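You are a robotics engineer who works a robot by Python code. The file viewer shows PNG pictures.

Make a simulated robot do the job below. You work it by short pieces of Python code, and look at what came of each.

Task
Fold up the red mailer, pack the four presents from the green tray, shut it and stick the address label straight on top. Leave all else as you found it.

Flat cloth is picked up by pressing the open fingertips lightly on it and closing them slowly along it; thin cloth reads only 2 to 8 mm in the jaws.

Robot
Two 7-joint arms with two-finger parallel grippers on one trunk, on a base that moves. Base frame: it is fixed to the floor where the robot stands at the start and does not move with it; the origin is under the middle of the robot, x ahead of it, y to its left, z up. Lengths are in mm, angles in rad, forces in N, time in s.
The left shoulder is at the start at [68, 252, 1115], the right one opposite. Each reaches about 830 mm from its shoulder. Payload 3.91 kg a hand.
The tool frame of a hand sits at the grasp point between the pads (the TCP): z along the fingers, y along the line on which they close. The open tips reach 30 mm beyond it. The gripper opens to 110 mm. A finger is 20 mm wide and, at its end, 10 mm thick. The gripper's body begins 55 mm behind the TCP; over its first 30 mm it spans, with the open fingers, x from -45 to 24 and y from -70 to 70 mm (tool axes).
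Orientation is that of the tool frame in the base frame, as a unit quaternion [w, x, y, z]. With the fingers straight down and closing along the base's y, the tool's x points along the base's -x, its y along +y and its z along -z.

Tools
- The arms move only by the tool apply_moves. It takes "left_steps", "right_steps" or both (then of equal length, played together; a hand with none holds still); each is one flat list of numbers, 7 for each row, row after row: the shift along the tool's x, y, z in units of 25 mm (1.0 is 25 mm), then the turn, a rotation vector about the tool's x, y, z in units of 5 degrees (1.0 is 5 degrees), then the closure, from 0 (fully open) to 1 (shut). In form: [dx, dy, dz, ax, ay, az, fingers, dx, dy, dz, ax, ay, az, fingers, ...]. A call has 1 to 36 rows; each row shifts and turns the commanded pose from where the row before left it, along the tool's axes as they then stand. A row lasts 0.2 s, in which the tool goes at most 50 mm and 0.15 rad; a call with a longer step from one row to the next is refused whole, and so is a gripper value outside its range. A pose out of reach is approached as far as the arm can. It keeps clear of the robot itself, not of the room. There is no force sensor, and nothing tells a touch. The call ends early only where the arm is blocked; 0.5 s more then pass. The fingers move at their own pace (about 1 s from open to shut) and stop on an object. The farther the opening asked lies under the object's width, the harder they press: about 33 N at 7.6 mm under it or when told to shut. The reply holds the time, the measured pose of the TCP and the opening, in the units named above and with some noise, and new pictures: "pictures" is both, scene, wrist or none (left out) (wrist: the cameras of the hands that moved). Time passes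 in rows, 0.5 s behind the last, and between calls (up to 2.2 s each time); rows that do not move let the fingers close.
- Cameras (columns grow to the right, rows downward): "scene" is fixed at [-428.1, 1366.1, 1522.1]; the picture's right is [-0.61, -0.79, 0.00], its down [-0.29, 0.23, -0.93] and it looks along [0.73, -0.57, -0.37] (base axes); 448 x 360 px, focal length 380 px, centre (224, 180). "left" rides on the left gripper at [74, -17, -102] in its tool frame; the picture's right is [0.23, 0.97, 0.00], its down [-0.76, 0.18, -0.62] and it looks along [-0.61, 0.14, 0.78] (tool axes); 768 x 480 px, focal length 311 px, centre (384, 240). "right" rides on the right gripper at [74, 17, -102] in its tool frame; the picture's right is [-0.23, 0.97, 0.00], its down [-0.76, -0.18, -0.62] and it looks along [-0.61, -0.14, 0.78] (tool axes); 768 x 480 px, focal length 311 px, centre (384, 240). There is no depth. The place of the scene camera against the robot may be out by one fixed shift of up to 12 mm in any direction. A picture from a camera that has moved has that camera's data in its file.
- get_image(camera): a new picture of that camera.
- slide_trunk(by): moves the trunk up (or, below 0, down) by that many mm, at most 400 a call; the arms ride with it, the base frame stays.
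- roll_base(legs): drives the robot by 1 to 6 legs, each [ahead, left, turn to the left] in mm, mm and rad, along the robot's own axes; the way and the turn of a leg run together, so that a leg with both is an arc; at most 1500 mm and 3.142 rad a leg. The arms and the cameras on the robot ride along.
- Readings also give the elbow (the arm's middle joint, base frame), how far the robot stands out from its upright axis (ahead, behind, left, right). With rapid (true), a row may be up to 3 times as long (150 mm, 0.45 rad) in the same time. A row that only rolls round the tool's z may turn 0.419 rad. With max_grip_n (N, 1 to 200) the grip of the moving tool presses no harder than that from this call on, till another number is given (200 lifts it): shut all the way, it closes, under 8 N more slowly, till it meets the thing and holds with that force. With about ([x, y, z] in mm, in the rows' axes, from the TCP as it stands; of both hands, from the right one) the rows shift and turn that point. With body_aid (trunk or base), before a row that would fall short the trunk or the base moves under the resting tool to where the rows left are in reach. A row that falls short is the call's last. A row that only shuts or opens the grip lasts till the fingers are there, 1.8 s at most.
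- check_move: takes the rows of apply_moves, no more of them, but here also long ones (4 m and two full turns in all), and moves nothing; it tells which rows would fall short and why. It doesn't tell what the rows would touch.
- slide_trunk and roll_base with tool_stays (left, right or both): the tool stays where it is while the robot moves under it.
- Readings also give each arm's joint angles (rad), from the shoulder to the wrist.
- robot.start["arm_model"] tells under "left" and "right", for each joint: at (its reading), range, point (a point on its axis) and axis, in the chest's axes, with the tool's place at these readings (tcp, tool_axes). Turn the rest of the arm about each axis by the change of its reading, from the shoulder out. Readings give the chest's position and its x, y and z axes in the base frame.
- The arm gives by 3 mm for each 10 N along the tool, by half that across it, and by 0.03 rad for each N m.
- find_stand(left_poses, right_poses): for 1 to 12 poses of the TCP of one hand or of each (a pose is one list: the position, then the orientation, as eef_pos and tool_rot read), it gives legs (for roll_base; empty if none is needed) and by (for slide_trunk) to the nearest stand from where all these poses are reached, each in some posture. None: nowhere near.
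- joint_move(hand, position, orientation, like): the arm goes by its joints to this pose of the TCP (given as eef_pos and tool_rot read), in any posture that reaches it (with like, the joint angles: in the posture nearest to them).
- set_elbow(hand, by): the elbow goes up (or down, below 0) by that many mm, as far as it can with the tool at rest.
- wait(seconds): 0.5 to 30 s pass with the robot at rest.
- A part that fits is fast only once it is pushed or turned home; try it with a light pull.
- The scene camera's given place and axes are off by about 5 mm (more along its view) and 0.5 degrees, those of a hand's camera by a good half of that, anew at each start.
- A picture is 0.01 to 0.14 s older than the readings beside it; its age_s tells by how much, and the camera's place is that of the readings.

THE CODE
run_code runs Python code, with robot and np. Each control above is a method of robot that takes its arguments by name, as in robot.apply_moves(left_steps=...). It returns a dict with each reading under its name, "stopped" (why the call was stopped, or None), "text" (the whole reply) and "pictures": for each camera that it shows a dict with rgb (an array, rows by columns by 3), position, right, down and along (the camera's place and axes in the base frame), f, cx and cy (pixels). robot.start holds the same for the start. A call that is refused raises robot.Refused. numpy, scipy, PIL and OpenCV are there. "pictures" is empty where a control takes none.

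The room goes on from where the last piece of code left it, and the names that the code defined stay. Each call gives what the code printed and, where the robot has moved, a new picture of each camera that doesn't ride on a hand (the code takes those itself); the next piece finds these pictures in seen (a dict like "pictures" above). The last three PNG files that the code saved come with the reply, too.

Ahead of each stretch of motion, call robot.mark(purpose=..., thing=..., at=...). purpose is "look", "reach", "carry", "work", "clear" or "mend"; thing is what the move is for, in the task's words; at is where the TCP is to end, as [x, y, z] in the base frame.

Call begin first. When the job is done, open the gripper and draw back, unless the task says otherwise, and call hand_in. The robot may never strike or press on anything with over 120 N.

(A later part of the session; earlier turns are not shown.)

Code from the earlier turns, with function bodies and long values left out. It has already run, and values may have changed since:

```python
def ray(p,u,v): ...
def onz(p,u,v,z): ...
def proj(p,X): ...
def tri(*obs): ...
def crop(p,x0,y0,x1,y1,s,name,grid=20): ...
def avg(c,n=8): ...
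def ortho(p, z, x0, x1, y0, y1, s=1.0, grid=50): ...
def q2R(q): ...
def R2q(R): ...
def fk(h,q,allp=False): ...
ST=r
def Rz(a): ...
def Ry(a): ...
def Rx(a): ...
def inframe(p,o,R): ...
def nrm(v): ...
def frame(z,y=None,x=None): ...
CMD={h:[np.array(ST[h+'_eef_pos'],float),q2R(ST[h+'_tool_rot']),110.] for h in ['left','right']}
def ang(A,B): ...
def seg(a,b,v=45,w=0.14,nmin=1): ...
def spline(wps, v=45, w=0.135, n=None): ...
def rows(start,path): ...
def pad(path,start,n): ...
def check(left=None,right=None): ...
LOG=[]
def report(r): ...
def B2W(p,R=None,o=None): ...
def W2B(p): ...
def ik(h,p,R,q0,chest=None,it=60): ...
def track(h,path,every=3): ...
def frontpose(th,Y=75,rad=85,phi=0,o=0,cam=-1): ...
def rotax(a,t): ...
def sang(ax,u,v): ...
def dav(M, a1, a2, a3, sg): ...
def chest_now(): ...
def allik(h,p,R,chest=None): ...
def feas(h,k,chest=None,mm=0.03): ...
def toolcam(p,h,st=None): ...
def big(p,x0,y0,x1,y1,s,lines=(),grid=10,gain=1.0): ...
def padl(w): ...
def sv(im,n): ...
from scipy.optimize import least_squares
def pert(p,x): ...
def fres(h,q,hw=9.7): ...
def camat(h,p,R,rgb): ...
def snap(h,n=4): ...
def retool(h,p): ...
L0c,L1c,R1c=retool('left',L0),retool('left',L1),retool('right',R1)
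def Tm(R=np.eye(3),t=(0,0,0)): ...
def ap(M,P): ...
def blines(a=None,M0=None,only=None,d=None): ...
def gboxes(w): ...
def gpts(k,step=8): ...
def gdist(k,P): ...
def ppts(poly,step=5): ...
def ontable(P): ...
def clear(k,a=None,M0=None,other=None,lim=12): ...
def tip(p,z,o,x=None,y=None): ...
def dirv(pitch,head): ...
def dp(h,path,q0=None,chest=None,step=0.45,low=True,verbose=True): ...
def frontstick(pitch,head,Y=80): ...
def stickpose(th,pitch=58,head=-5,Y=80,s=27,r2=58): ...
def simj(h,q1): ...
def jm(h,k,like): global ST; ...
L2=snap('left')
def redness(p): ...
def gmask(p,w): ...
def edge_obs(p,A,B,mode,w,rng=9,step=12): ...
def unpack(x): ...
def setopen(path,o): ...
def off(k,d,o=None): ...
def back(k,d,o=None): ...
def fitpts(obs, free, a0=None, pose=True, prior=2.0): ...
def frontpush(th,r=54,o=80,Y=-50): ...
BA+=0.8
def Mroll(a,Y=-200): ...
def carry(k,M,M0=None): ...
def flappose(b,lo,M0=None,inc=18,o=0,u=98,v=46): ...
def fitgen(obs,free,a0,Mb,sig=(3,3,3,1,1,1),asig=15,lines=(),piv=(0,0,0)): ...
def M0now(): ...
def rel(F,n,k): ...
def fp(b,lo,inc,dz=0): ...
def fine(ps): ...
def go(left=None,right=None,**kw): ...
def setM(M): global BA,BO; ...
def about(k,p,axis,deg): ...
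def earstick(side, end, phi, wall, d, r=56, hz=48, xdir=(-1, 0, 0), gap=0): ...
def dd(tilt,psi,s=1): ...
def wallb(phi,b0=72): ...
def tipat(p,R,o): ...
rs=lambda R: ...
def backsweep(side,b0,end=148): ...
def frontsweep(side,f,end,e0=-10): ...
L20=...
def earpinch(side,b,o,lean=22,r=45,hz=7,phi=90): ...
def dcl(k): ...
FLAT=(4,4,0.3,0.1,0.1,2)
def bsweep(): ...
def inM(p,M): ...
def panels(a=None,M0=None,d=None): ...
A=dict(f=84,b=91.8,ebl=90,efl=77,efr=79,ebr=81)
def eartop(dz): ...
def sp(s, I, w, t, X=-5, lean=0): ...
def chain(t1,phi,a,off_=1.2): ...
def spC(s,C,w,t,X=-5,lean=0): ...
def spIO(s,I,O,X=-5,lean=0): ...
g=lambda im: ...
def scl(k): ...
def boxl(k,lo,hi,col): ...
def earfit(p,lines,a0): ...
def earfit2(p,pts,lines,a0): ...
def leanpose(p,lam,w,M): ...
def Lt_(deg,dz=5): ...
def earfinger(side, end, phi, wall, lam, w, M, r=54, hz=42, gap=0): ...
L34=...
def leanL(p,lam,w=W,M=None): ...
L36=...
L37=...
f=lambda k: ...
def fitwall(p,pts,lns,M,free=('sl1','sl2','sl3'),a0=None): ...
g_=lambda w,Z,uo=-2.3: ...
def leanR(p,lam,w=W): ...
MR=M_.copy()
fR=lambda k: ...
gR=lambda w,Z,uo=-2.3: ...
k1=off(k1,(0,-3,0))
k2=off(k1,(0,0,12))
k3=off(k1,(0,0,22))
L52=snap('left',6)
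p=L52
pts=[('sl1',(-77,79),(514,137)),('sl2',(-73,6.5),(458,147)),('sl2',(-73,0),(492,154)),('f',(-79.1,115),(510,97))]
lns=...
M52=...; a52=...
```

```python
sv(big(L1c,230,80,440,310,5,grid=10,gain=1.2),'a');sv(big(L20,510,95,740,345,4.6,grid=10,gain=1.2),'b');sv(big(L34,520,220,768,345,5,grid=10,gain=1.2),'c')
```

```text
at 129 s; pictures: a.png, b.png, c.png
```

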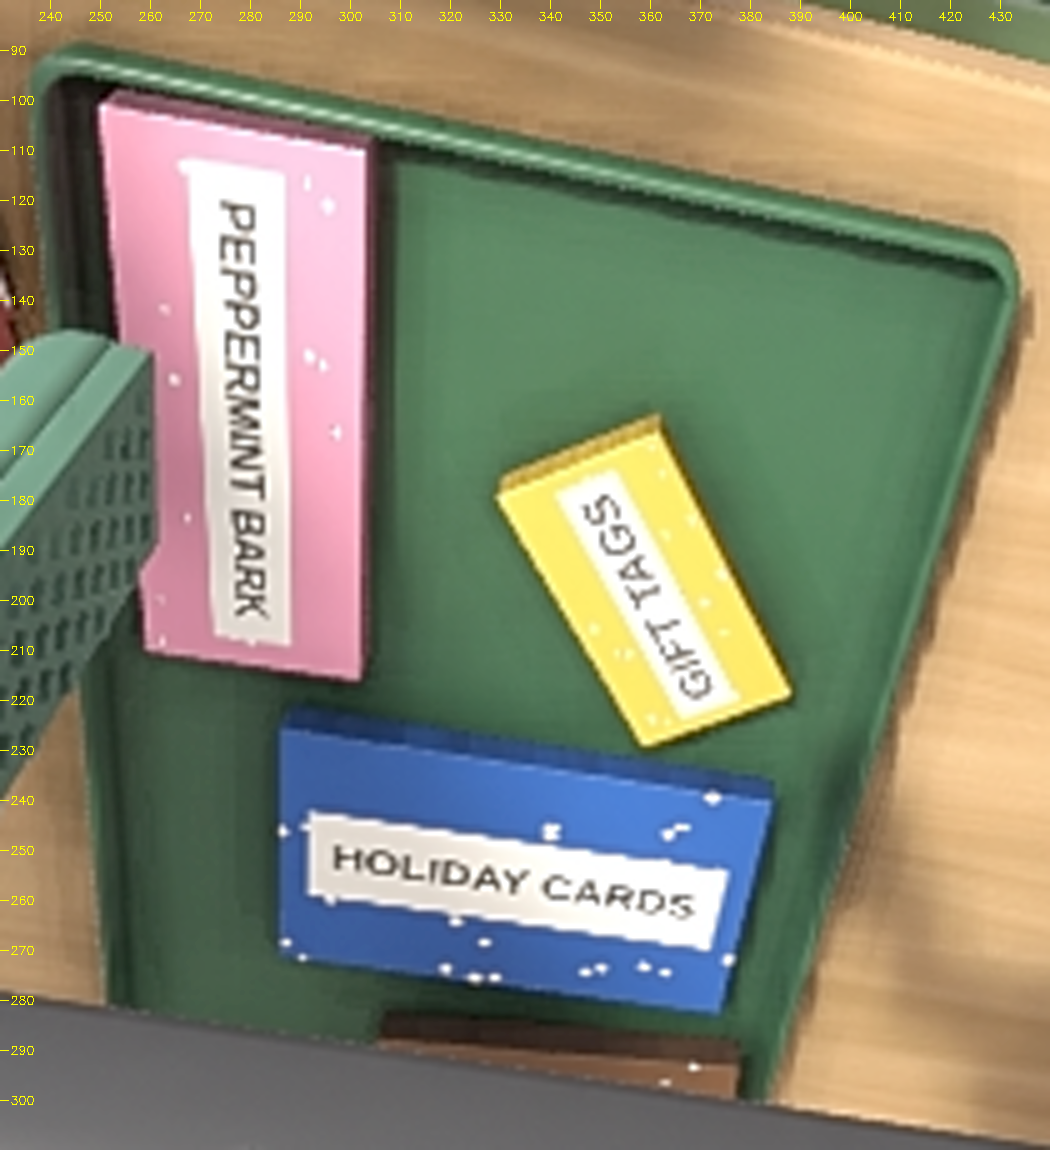

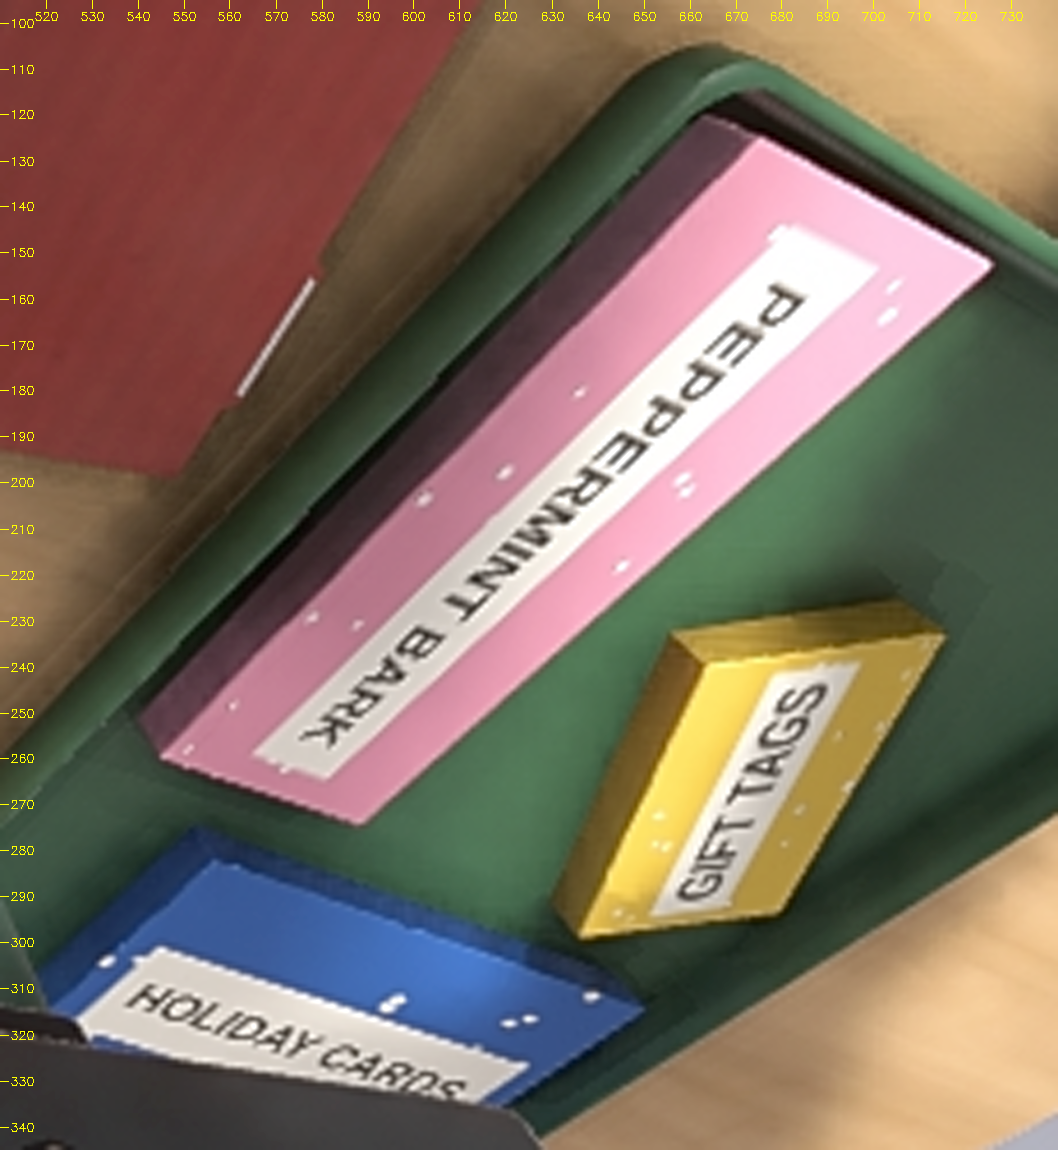

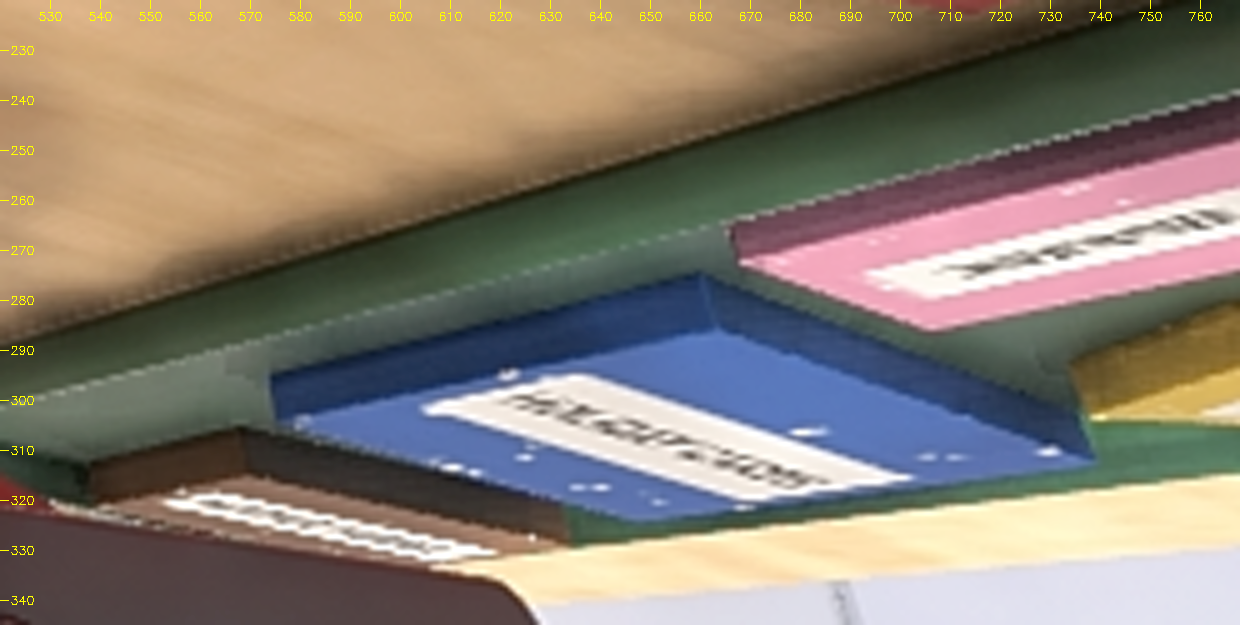

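```python
def cub(x):
    cx,cy,yaw,L,Wd,z0,z1=x
    return lambda i,j,k:np.r_[np.array([cx,cy])+Rz(yaw)[:2,:2]@np.array([i*L/2,j*Wd/2]),z1 if k else z0]
def fitcub(x0,obs,lines=(),z0=853.5):
    def res(x):
        c=cub(x);r=[]
        for p,ijk,uv in obs: r+=list(proj(p,c(*ijk))-uv)
        for p,a,b,uv in lines:
            o,dr=ray(p,*uv);r.append(310*float(nrm(np.cross(c(*a)-o,c(*b)-o))@dr))
        return np.r_[r,(x[5]-z0)/1.5]
    s=least_squares(res,x0,loss='soft_l1');print(s.x.round(1),'res',s.fun.round(1));return s.x
def cubl(x,col=(0,255,255)):
    c=cub(x);q=[(-1,-1),(-1,1),(1,1),(1,-1),(-1,-1)]
    return [(np.array([c(i,j,k) for i,j in q]),col) for k in (0,1)]+[(np.array([c(i,j,0),c(i,j,1)]),col) for i,j in q[:4]]
PR={}
PR['pink']=fitcub([615,870,0,150,58,853,870],[(L1c,(-1,-1,1),(250,101)),(L1c,(-1,1,1),(303.5,110)),(L1c,(1,1,1),(302,216)),(L1c,(1,-1,1),(259,210)),(L20,(-1,-1,1),(675,125)),(L20,(-1,1,1),(726,153)),(L20,(1,1,1),(589,274)),(L20,(1,-1,1),(545,259.5)),(L20,(1,-1,0),(540,250)),(L34,(1,-1,1),(668,272.5)),(L34,(1,1,1),(707,286))])
PR['yellow']=fitcub([635,965,35,85,45,853,870],[(L1c,(-1,-1,1),(329,178.5)),(L1c,(-1,1,1),(362,166)),(L1c,(1,1,1),(388,218.5)),(L1c,(1,-1,1),(359,229.5)),(L20,(-1,-1,1),(664,239)),(L20,(-1,1,1),(715.5,233)),(L20,(1,1,1),(680,294)),(L20,(1,-1,1),(637,299)),(L20,(-1,-1,0),(656,232.5)),(L20,(-1,1,0),(705,225.5)),(L20,(1,-1,0),(630,290)),(L34,(1,-1,1),(738,303.5)),(L34,(1,-1,0),(734,292))])
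PR['blue']=fitcub([750,965,90,140,85,853,870],[(L1c,(-1,1,1),(286,225.5)),(L1c,(1,1,1),(384.5,240)),(L1c,(1,-1,1),(374,282.5)),(L1c,(-1,-1,1),(286,271.5)),(L20,(-1,1,1),(555,282.5)),(L20,(1,1,1),(650,315)),(L20,(-1,1,0),(552,275)),(L34,(-1,1,1),(663,286)),(L34,(1,1,1),(739,312.5)),(L34,(1,-1,1),(649,324)),(L34,(-1,-1,1),(575,305)),(L34,(-1,1,0),(660,274.5)),(L34,(-1,-1,0),(574,295))])
PR['brown']=fitcub([850,990,90,120,40,853,870],[(L1c,(-1,1,1),(306,287.5)),(L1c,(1,1,1),(378,292)),(L34,(-1,1,1),(569,315)),(L34,(-1,-1,1),(538,320.5)),(L34,(1,1,1),(634,329)),(L34,(-1,1,0),(568,305)),(L34,(-1,-1,0),(538,312))])
ls=sum([cubl(x) for x in PR.values()],[])
sv(ortho(L1c,868,500,950,800,1100,2.4,grid=20),'a');sv(big(L34,520,220,768,345,5,lines=ls,grid=10,gain=1.2),'c');sv(big(L36,400,150,768,400,3,lines=ls,grid=20,gain=1.3),'b')
```

```text
[609.8 881.5   6.2 138.6  56.1 852.4 864.3] res [-0.2  0.2 -0.1  0.7 -0.1 -0.5  0.3 -0.5 -0.1 -0.1  0.3 -0.2  0.   0.
 -0.1 -0.6 -0.1  0.9  0.2  0.1 -0.4  0.4 -0.7]
[630.9 987.2  39.2  84.   43.8 851.7 863.2] res [ 0.8  0.9 -0.6  0.7 -0.1  0.3  0.1 -0.6  0.3  0.7  0.2 -0.7 -0.3 -1.
 -0.5 -0.6 -0.3 -0.2  0.4 -0.5 -0.1  0.6  0.3  0.4 -0.3  0.9 -1.2]
[737.7 971.2  95.1 139.8  88.  852.3 863.1] res [ 0.2  0.3 -0.1  0.5 -0.1 -0.6  0.1 -1.2  1.4 -0.6  0.2 -0.6 -0.1 -0.4
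 -0.3  0.2  0.3  0.7 -0.6  0.5  0.3 -0.6 -0.8  0.8 -0.4  0.5 -0.8]
[ 832.6 1002.9   99.2  119.1   50.7  851.7  863.7] res [-0.2 -0.4 -0.2  0.8  0.2 -0.5  0.7  0.4  0.2 -0.3 -0.4  0.4 -0.4  0.6
 -1.2]
at 129 s; pictures: a.png, c.png, b.png
```

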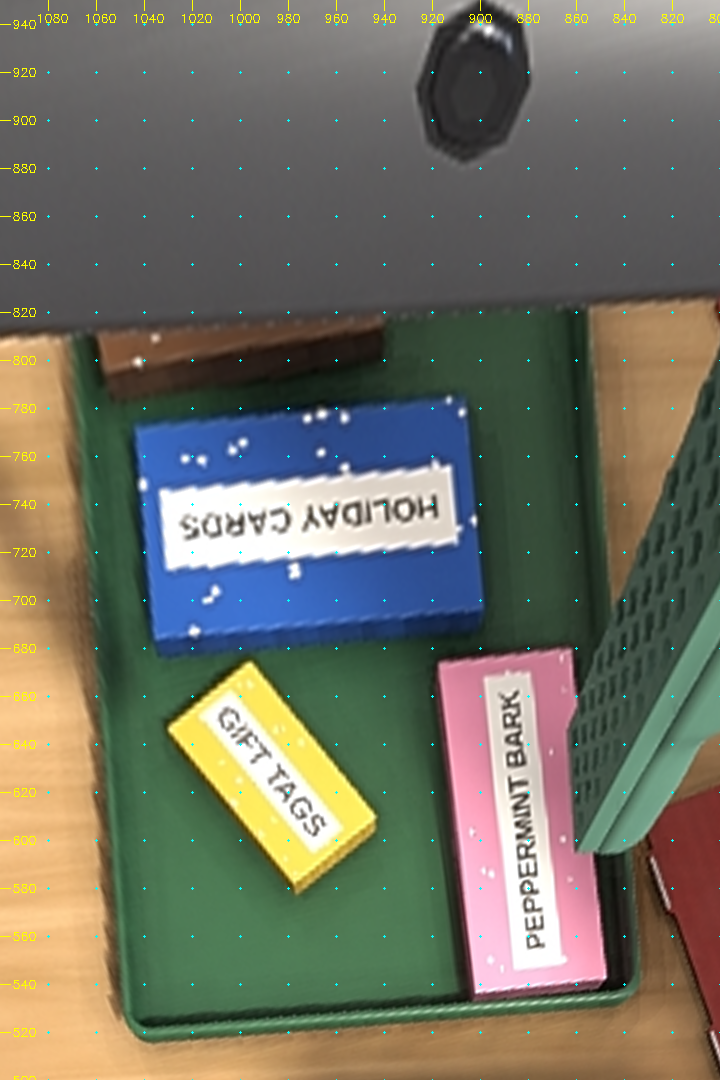

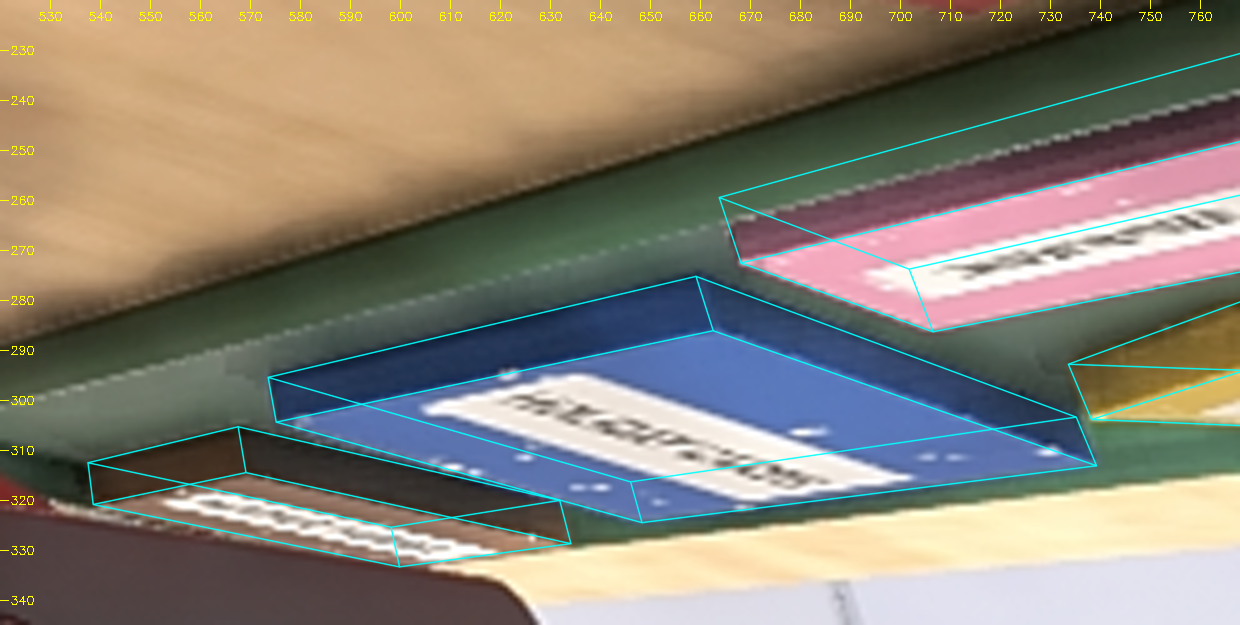

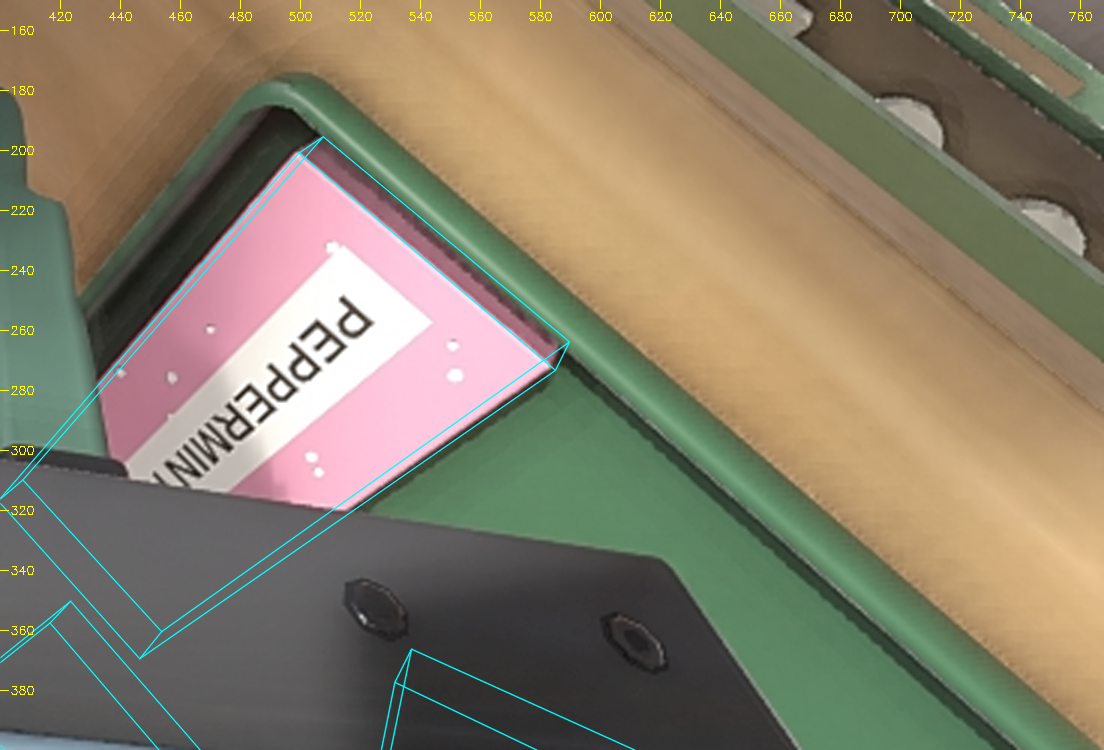

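```python
xp=PR['pink'];Mp=Tm(Rz(xp[2]),(xp[0],xp[1],0))
sv(np.hstack([g(ortho(inM(p,Mp),863,-90,90,-60,0,6,grid=10)) for p in (L36,L37,L1c)]),'a')
# rim silhouette from the low view
for uv in ((520,301),(665,264),(768,238)):
    o,d=ray(inM(L34,Mp),*uv)
    print([ (o+d*(z-o[2])/d[2]).round(1).tolist() for z in (860,863,866)])
def gp(x,head,o,z=None,dl=0):
    c=np.array([x[0],x[1]])+dl*np.array([np.cos(np.radians(x[2])),np.sin(np.radians(x[2]))])
    return [np.array([c[0],c[1],(855.5 if z is None else z)+30]),frame([0,0,-1],x=dirv(0,head)),o]
GB=gp(PR['blue'],95.1,102);GN=gp(PR['brown'],99.2,68);GP=gp(PR['pink'],186.2,62);GY=gp(PR['yellow'],219.2,62)
PL=tip([5,0,4],[0,0,-1],90,x=[0,1,0])
for n,k in (('blue',GB),('brown',GN),('pink',GP),('yellow',GY),('place',PL)): print(n,feas('left',k))
P7=lambda k:[float(x) for x in k[0]]+R2q(k[1])
up=lambda k,d:[k[0]+np.array([0,0,d]),k[1],k[2]]
print(robot.find_stand(left_poses=[P7(k) for k in (GB,GN,up(GN,100),GP,GY,PL,up(PL,120))])['text'])
```

```text
[[216.9, -41.8, 860.0], [209.7, -49.4, 863.0], [202.5, -57.0, 866.0]]
[[65.6, -37.2, 860.0], [62.3, -44.9, 863.0], [59.0, -52.6, 866.0]]
[[7.2, -34.9, 860.0], [5.4, -42.6, 863.0], [3.6, -50.4, 866.0]]
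blue d=568 psi -148..148 best m=0.63 psi=104 q=[ 2.18  0.9  -1.9   1.16 -1.41  1.38  1.84] elb=[ 435.  997. 1130.]
brown d=668 out
pink d=417 psi -144..148 best m=0.59 psi=100 q=[ 2.28  1.17 -1.94  1.92 -1.56  1.37 -2.36] elb=[ 356. 1047. 1135.]
yellow d=481 psi -152..156 best m=0.62 psi=100 q=[ 2.27  1.24 -1.94  1.64 -1.52  1.39 -2.13] elb=[ 335. 1056. 1130.]
place d=481 psi 56..156 best m=0.65 psi=104 q=[ 2.19  0.25 -1.83  1.64  1.67 -1.33  0.05] elb=[ 544.  815. 1145.]
legs: [[0.0, 225.0, 0.0], [0.0, 0.0, -0.524]]
by: 0.0
at 129 s; pictures: scene, a.png
```

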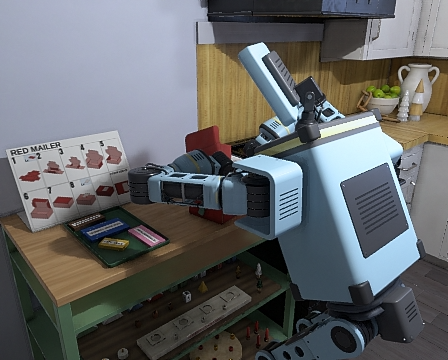

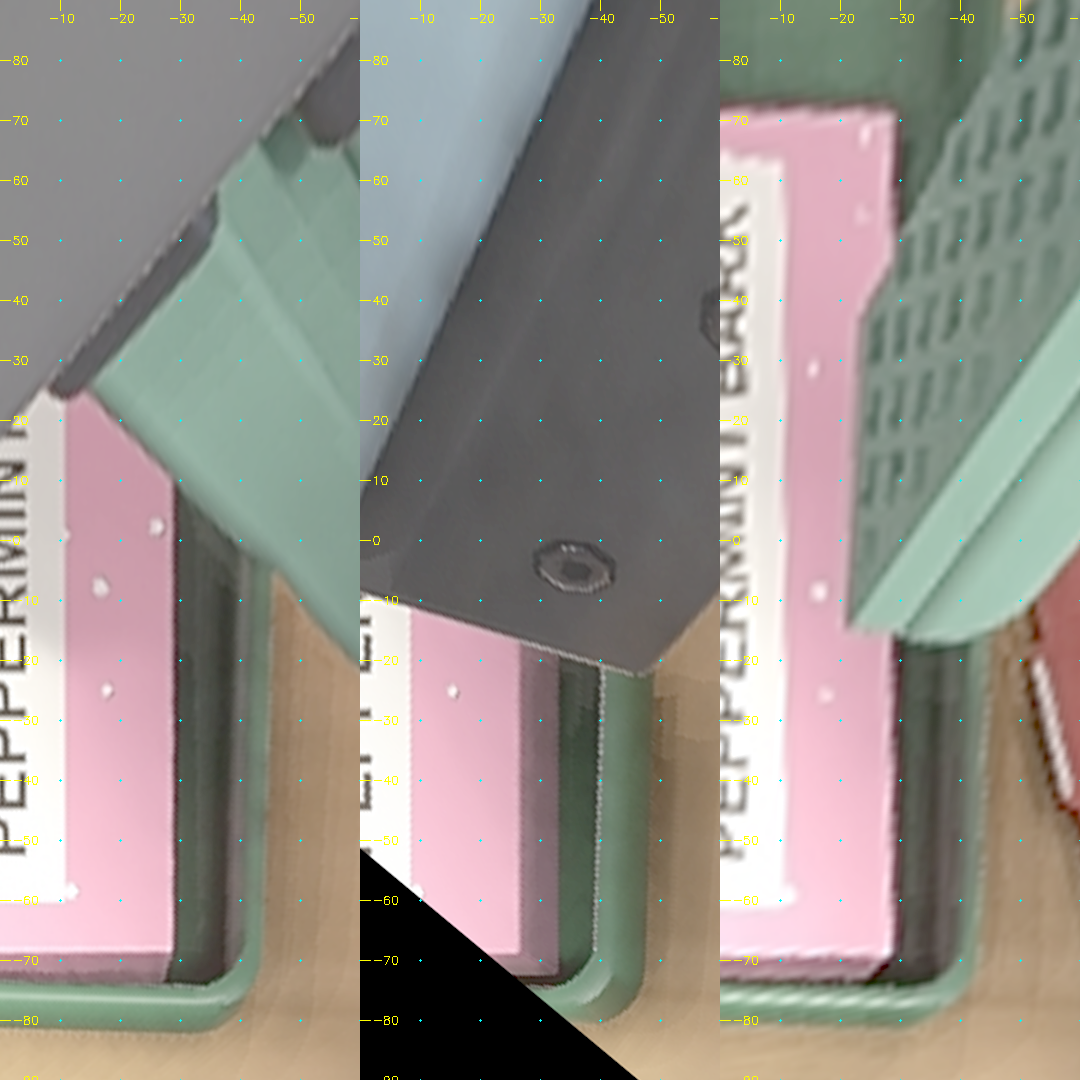

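```python
t=check([up(CMD['left'],150),up(GB,150),up(GN,100),GN])
print(ST['chest axes'],ST['chest position'])
```

```text
left hand would fall short: row 3, 4 (row 3: the arm is stretched; short by 32.0 mm and 0.017 rad; no clear posture reaches the last pose from here; it does with the base 100.0 mm ahead and 0.0 to the left; it does with the tool turned by [0.419, -0.314, 0.0] rad about the base axes; with body_aid the robot looks for a place from which the rows are in reach)
[[0.8771, 0.0483, -0.4779], [-0.0551, 0.9985, -0.0001], [0.4771, 0.0265, 0.8784]] [215.1, 490.3, 1124.0]
at 129 s; pictures: scene
```

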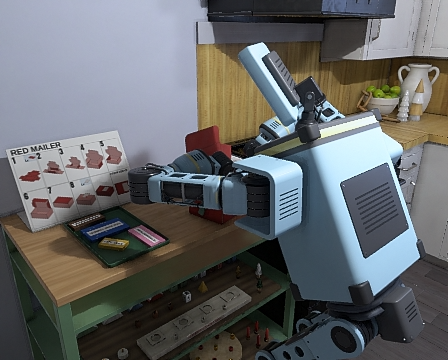

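```python
print((np.linalg.inv(M0now())@M52)[:3,3].round(1),np.degrees(np.arctan2(M52[1,0],M52[0,0]))-BA)
ML=M52.copy()
A.update(f=85,b=85,sl1=90,sl2=88,sl3=90,sr1=90,sr2=88,sr3=90,efl=90,ebl=90,efr=90,ebr=90)
hd=ST['robot x, y, heading'][2];leg=[45,110]
sh=np.array([leg[0]*np.cos(hd)-leg[1]*np.sin(hd),leg[0]*np.sin(hd)+leg[1]*np.cos(hd),0]);print(sh)
HB=up(GB,75);HB0=[HB[0]-sh,HB[1],HB[2]]
l1=leanpose((-15,112,108),12,36,ML)
l2=[np.array([590,760,1000.]),frame([0,0,-1],x=dirv(0,145)),70.]
Lp=spline([CMD['left'],leanpose((-5,112,60),19,26,ML),l1,l2,HB0],v=45)
r0=[CMD['right'][0].copy(),CMD['right'][1],26.];r0=off(r0,(0,3,0))
rp=[np.array([610,235,1030.]),frame([0,0,-1],x=dirv(0,215)),26.]
Rp=[r0,r0]+spline([r0,leanpose((3,-112,45),20,26,MR),leanpose((-15,-114,112),14,26,MR),rp],v=40)
n=max(len(Lp),len(Rp))
for i in range(n):
    kl=Lp[min(i,len(Lp)-1)];kr=Rp[min(i,len(Rp)-1)]
    print(i,kl[0].round(),round(kl[2]),clear(kl,A,ML,lim=25),'|',kr[0].round(),clear(kr,A,MR,lim=25))
t=check(Lp,Rp)
for fr in (0.5,1): print(clear([HB0[0]+sh*fr,HB0[1],102],A,ML,lim=80),'|',clear([rp[0]+sh*fr,rp[1],26],A,MR,lim=80))
```

```text
[-4.9 -4.  -0.4] -0.6177502990935757
[ 38.99729236 112.26847816   0.        ]
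0 [595. 629. 943.] 27 efl/fing 10, ebl/fing 12, sl1/fing 7, sl2/fing 7, sl3/fing 12 | [672. 419. 880.] base/fing -2, f/CAM 12, efr/fing 10, efr/BODY -5, ebr/fing 10, ebr/BODY 24, sr1/fing 7, sr1/BODY -6, sr2/fing 7, sr2/BODY -7, sr3/fing 10, sr3/BODY -7, table/f+ -2, table/f- -2
1 [589. 627. 986.] 34  | [672. 419. 880.] base/fing -2, f/CAM 12, efr/fing 10, efr/BODY -5, ebr/fing 10, ebr/BODY 24, sr1/fing 7, sr1/BODY -6, sr2/fing 7, sr2/BODY -7, sr3/fing 10, sr3/BODY -7, table/f+ -2, table/f- -2
2 [589. 631. 992.] 40  | [670. 418. 918.] efr/fing 10, ebr/fing 10, sr1/fing 7, sr2/fing 7, sr3/fing 11
3 [589. 643. 995.] 45  | [666. 416. 957.] efr/fing 11, ebr/fing 16, sr1/fing 7, sr2/fing 7, sr3/fing 12
4 [589. 662. 997.] 49  | [656. 411. 993.] 
5 [589. 685. 998.] 54  | [ 643.  385. 1012.] 
6 [590. 710. 999.] 59  | [ 633.  348. 1022.] 
7 [ 590.  734. 1000.] 64  | [ 624.  311. 1027.] 
8 [ 590.  755. 1000.] 69  | [ 617.  273. 1029.] 
9 [592. 771. 999.] 73  | [ 610.  235. 1030.] 
10 [600. 787. 997.] 78  | [ 610.  235. 1030.] 
11 [613. 803. 992.] 83  | [ 610.  235. 1030.] 
12 [631. 817. 986.] 88  | [ 610.  235. 1030.] 
13 [652. 832. 978.] 92  | [ 610.  235. 1030.] 
14 [675. 846. 970.] 97  | [ 610.  235. 1030.] 
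15 [699. 859. 960.] 102  | [ 610.  235. 1030.] 
every row is in reach
 | 
 | efr/fing 78, sr1/fing 75, sr2/fing 75, sr3/fing 78
at 129 s; pictures: scene
```

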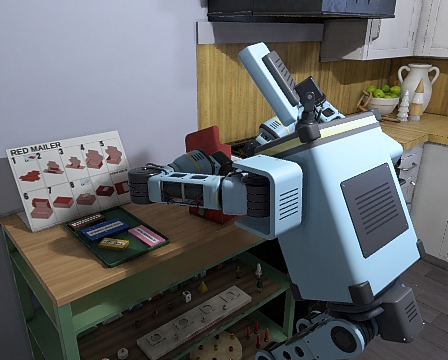

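```python
robot.mark(purpose='clear',thing='red mailer: side walls',at=[float(x) for x in Rp[3][0]])
go(Lp[:4],Rp[:4])
R53=snap('right',6);L53=snap('left',6)
sv(big(R53,0,0,768,480,1.6,lines=blines(A,MR,only=['slotr0','slotr1','base']),grid=50,gain=1.7),'a');sv(big(L53,0,0,768,480,1.6,grid=50,gain=1.7),'b')
```

```text
left [589.8 643.1 995.5] err [ 0.6 -0.2  0.8] rot err [ 0.3 -0.3 -0.1] open 44.6 q [ 2.13  0.65 -1.42  2.13  1.56 -1.71  1.48] elbow [492.0, 936.5, 1136.7]
right [666.8 419.4 954.4] err [ 1.2  3.3 -2.4] rot err [ 0.2 -0.3 -0. ] open 25.8 q [ 2.58  0.46 -2.12  2.    1.57 -1.01  1.23] elbow [531.3, 127.2, 1254.1]
t 130.6 chest [215.2, 489.4, 1126.3] stopped None
>> left joints allow a turn about the tool's z of: [4.363, -1.396]
>> right joints allow a turn about the tool's z of: [1.745, -4.189]
at 131 s; pictures: scene, a.png, b.png
```

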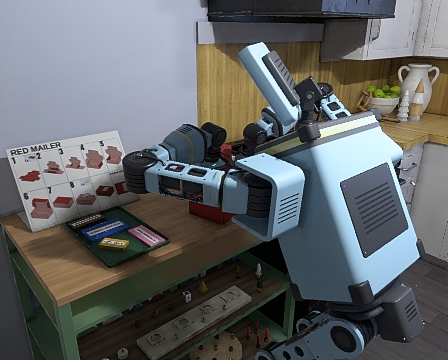

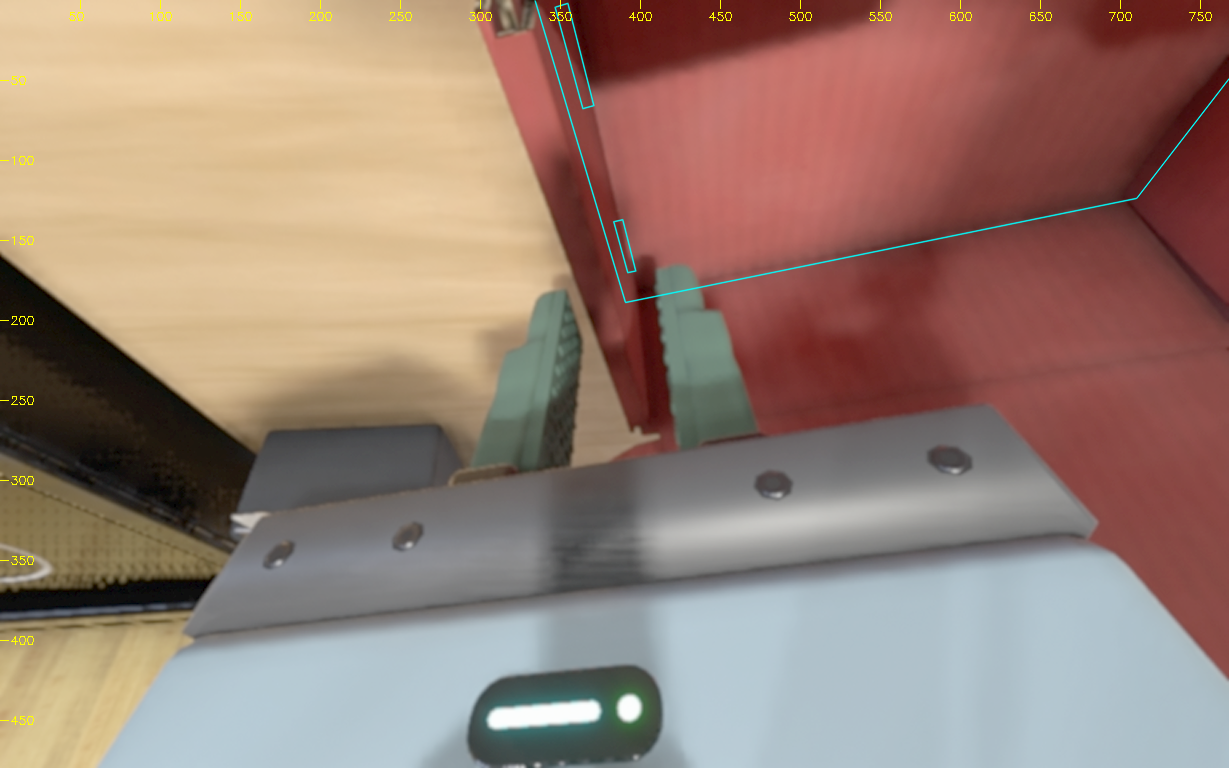

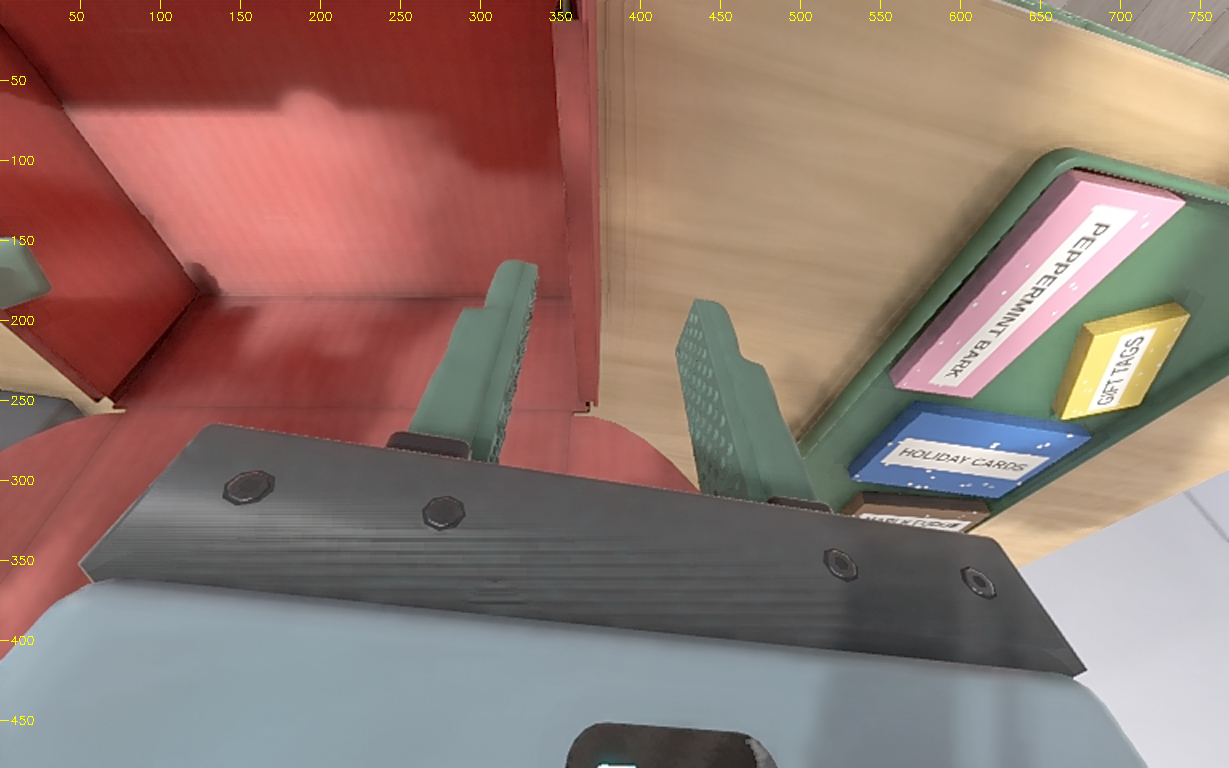

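```python
obs=[(L53,'sr3',(70.5,-77),(124,184)),(L53,'sl1',(77,79),(371,252)),(L53,'b',(78.8,107),(356,257)),(L53,'b',(78.8,-107),(78,256)),(L53,'sr1',(77,-79),(63,249)),(L53,'sl2',(-73,6.5),(353,12))]
ln=[(L53,'base',(76.2,-100),(76.2,100),(250,185)),(L53,'sl1',(-70,79),(70,79),(371,60)),(L53,'sr3',(-70,-77),(70,-77),(40,66))]
a_,M_=fitgen(obs,['b'],A,ML,sig=FLAT,lines=ln)
ML=M_.copy()
sv(np.hstack([big(L53,0,0,150,200,4.5,grid=10,gain=2.0),big(L53,0,0,150,200,4.5,lines=blines(a_,M_,only=['slotr0','slotr1','sr3']),grid=10,gain=2.0)]),'a')
sv(np.hstack([big(R53,330,0,430,200,5,grid=10,gain=2.0),big(L53,320,0,420,200,5,grid=10,gain=2.0)]),'b')
```

```text
pose [-1.9  2.7  0.  -0.  -0.  -1.1] {'b': 86.1} res [ 0.6 -3.9  2.7  1.7  3.1 -0.   1.3 -2.9 -3.3  0.3 -0.8  0.4 -0.3 -1.2
 -0.3]
at 131 s; pictures: a.png, b.png
```

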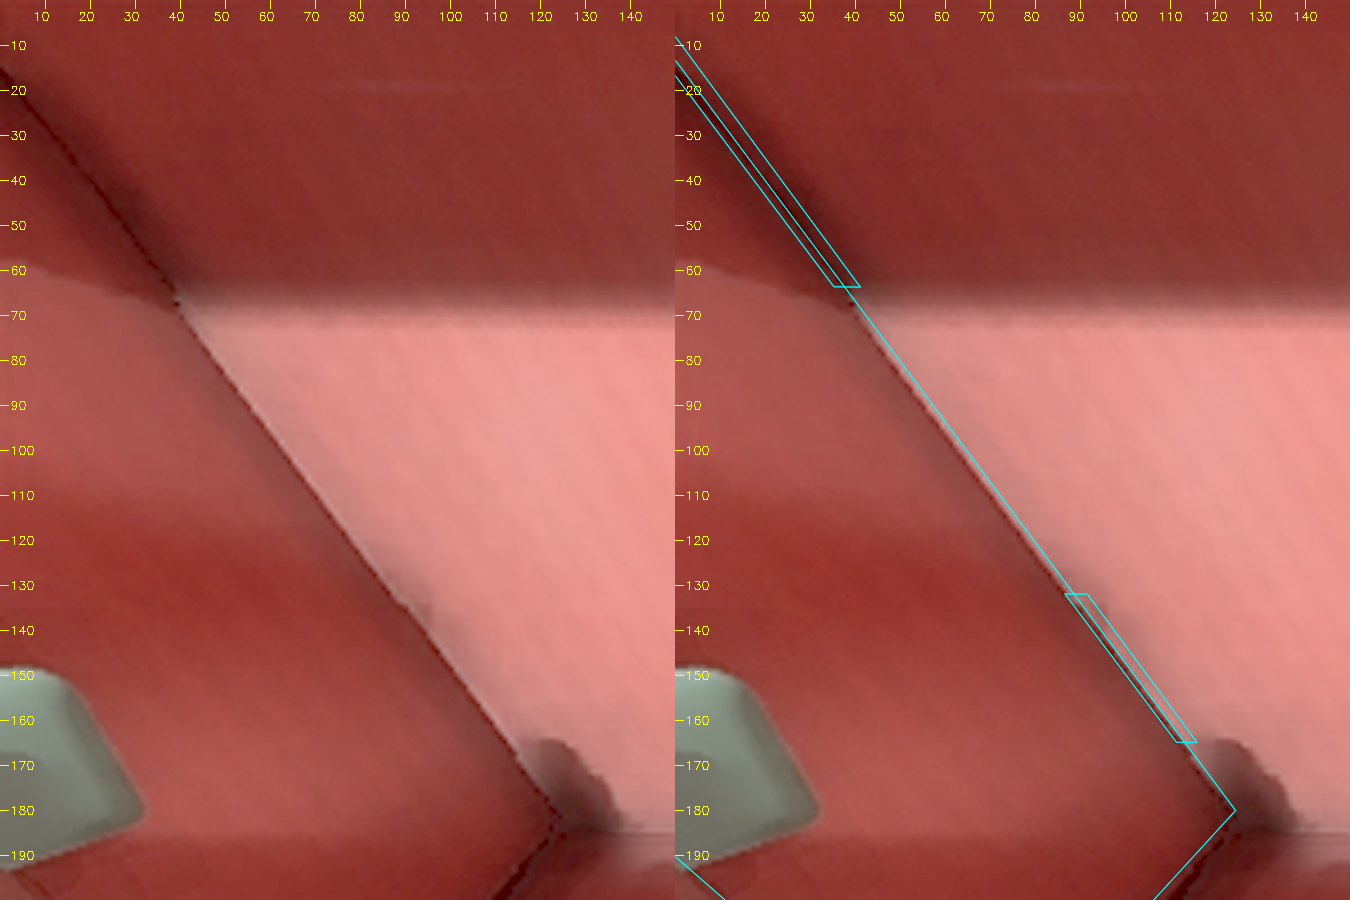

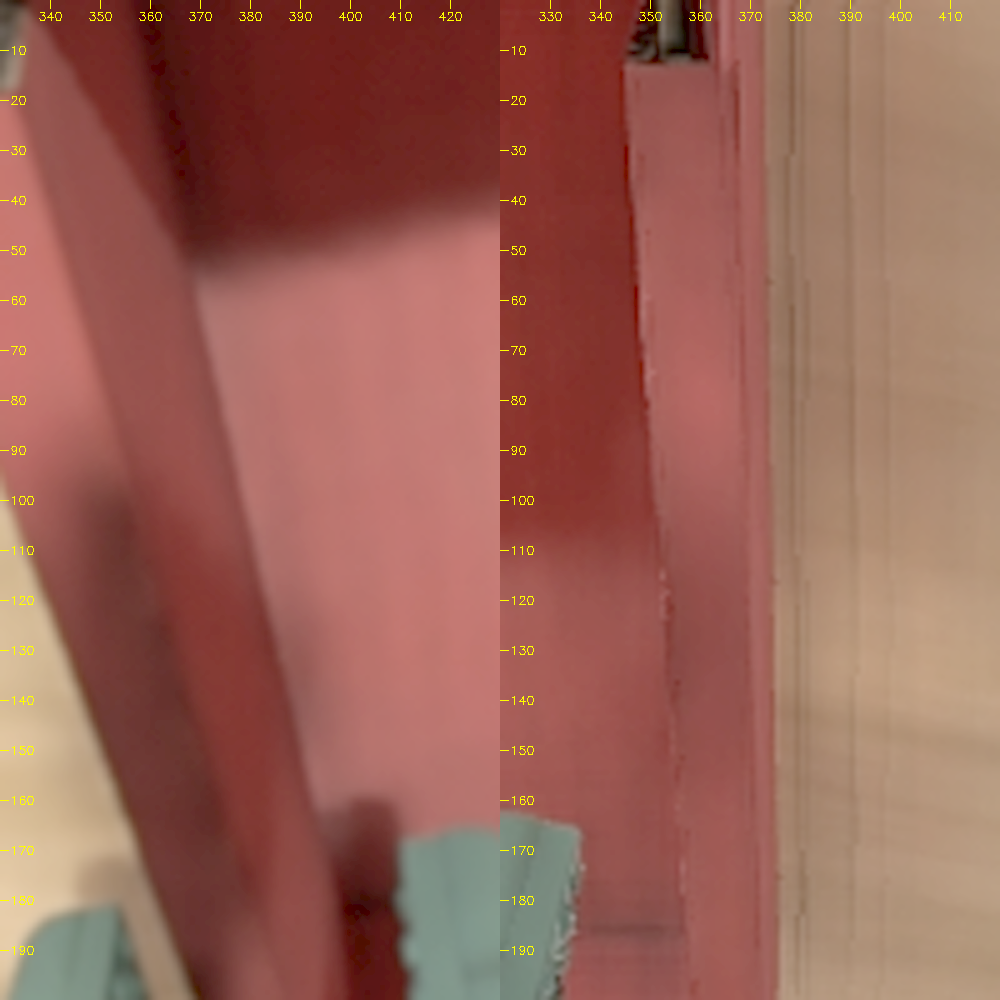

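```python
robot.mark(purpose='reach',thing='blue present (holiday cards)',at=[float(x) for x in GB[0]])
go(Lp[4:],Rp[4:])
def roll(legs,**kw):
    global ST
    x0=np.array(ST['robot x, y, heading']);r=robot.roll_base(legs=legs,**kw);ST={**ST,**r};LOG.append(r['text']);x1=np.array(r['robot x, y, heading'])
    R=Rz(np.degrees(x1[2]-x0[2]));st=kw.get('tool_stays')
    for h in CMD:
        if st in (h,'both'): continue
        CMD[h]=[R@(CMD[h][0]-np.r_[x0[:2],0])+np.r_[x1[:2],0],R@CMD[h][1],CMD[h][2]]
    print('base',x1);report(r);return r
r=roll([[45.,110.,0.]])
L54=snap('left',6)
ls=sum([cubl(x) for x in PR.values()],[])
sv(big(L54,0,0,768,480,1.6,lines=ls,grid=50,gain=1.2),'a')
```

```text
left [699.2 861.2 959.9] err [ 0.5  2.2 -0.6] rot err [ 0.2  0.2 -0.2] open 101.8 q [ 2.01  0.93 -1.39  1.57  1.54 -1.71 -0.9 ] elbow [425.4, 1005.2, 1110.5]
right [ 608.2  234.3 1029.5] err [-1.8 -0.7 -0.5] rot err [ 0.  -0.1 -0.3] open 25.8 q [ 2.6   1.03 -1.88  2.09  1.88 -1.57  0.47] elbow [434.8, -20.9, 1207.4]
t 133.5 chest [215.2, 489.1, 1126.6] stopped None
>> left joints allow a turn about the tool's z of: [2.094, -3.84]
>> right joints allow a turn about the tool's z of: [2.618, -3.491]
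base [2.082e+02 5.963e+02 5.500e-02]
left [738.4 970.9 960.9] err [-5.1  3.2  0.4] rot err [ 0.1  0.1 -0.1] open 101.8 q [ 2.01  0.93 -1.39  1.57  1.54 -1.71 -0.9 ] elbow [465.9, 1115.2, 1109.5]
right [ 646.1  345.5 1029.3] err [-9.4  1.9 -0.7] rot err [ 0.  -0.1 -0.4] open 25.8 q [ 2.6   1.03 -1.88  2.09  1.88 -1.57  0.47] elbow [477.0, 89.0, 1206.9]
t 135.6 chest [254.6, 599.1, 1126.0] stopped None
at 136 s; pictures: scene, a.png
```

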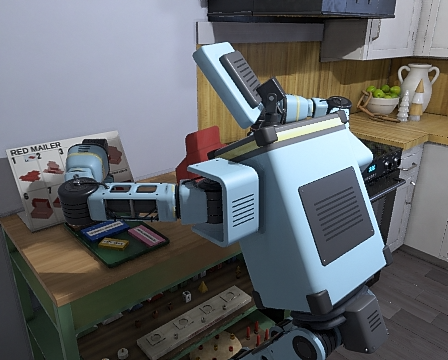

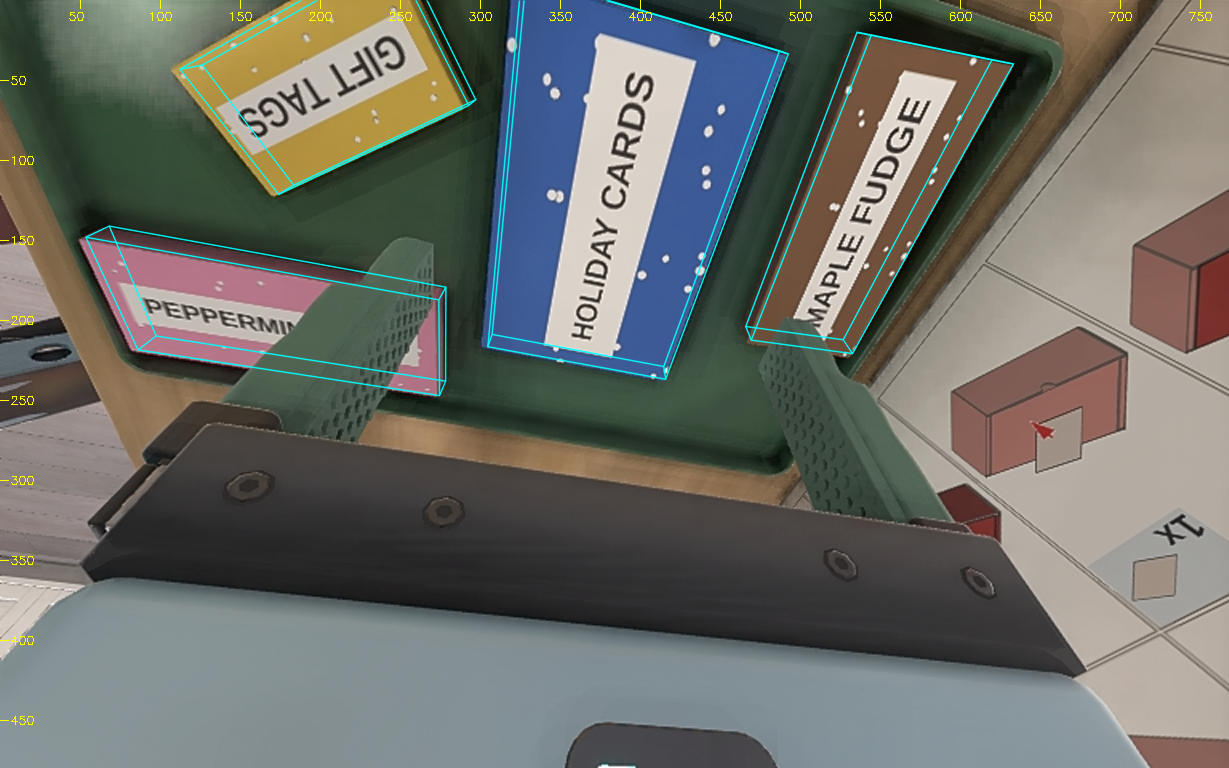

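```python
CMD['left'][0]=HB0[0]+np.array([39.0,110.5,0]);CMD['left'][1]=HB0[1].copy();CMD['right'][0]=rp[0]+np.array([38.5,110.8,0]);CMD['right'][1]=rp[1].copy()
sv(big(L54,440,0,700,310,3.6,grid=10,gain=1.6),'a')
xb=PR['brown'];Mb_=Tm(Rz(xb[2]-90),(xb[0],xb[1],0))
sv(np.hstack([g(ortho(inM(L54,Mb_),z,-60,100,-80,80,4,grid=10)) for z in (863.5,852)]),'b')
sv(big(seen['scene'],0,120,200,280,6,grid=10),'c')
```

```text
at 136 s; pictures: a.png, b.png, c.png
```

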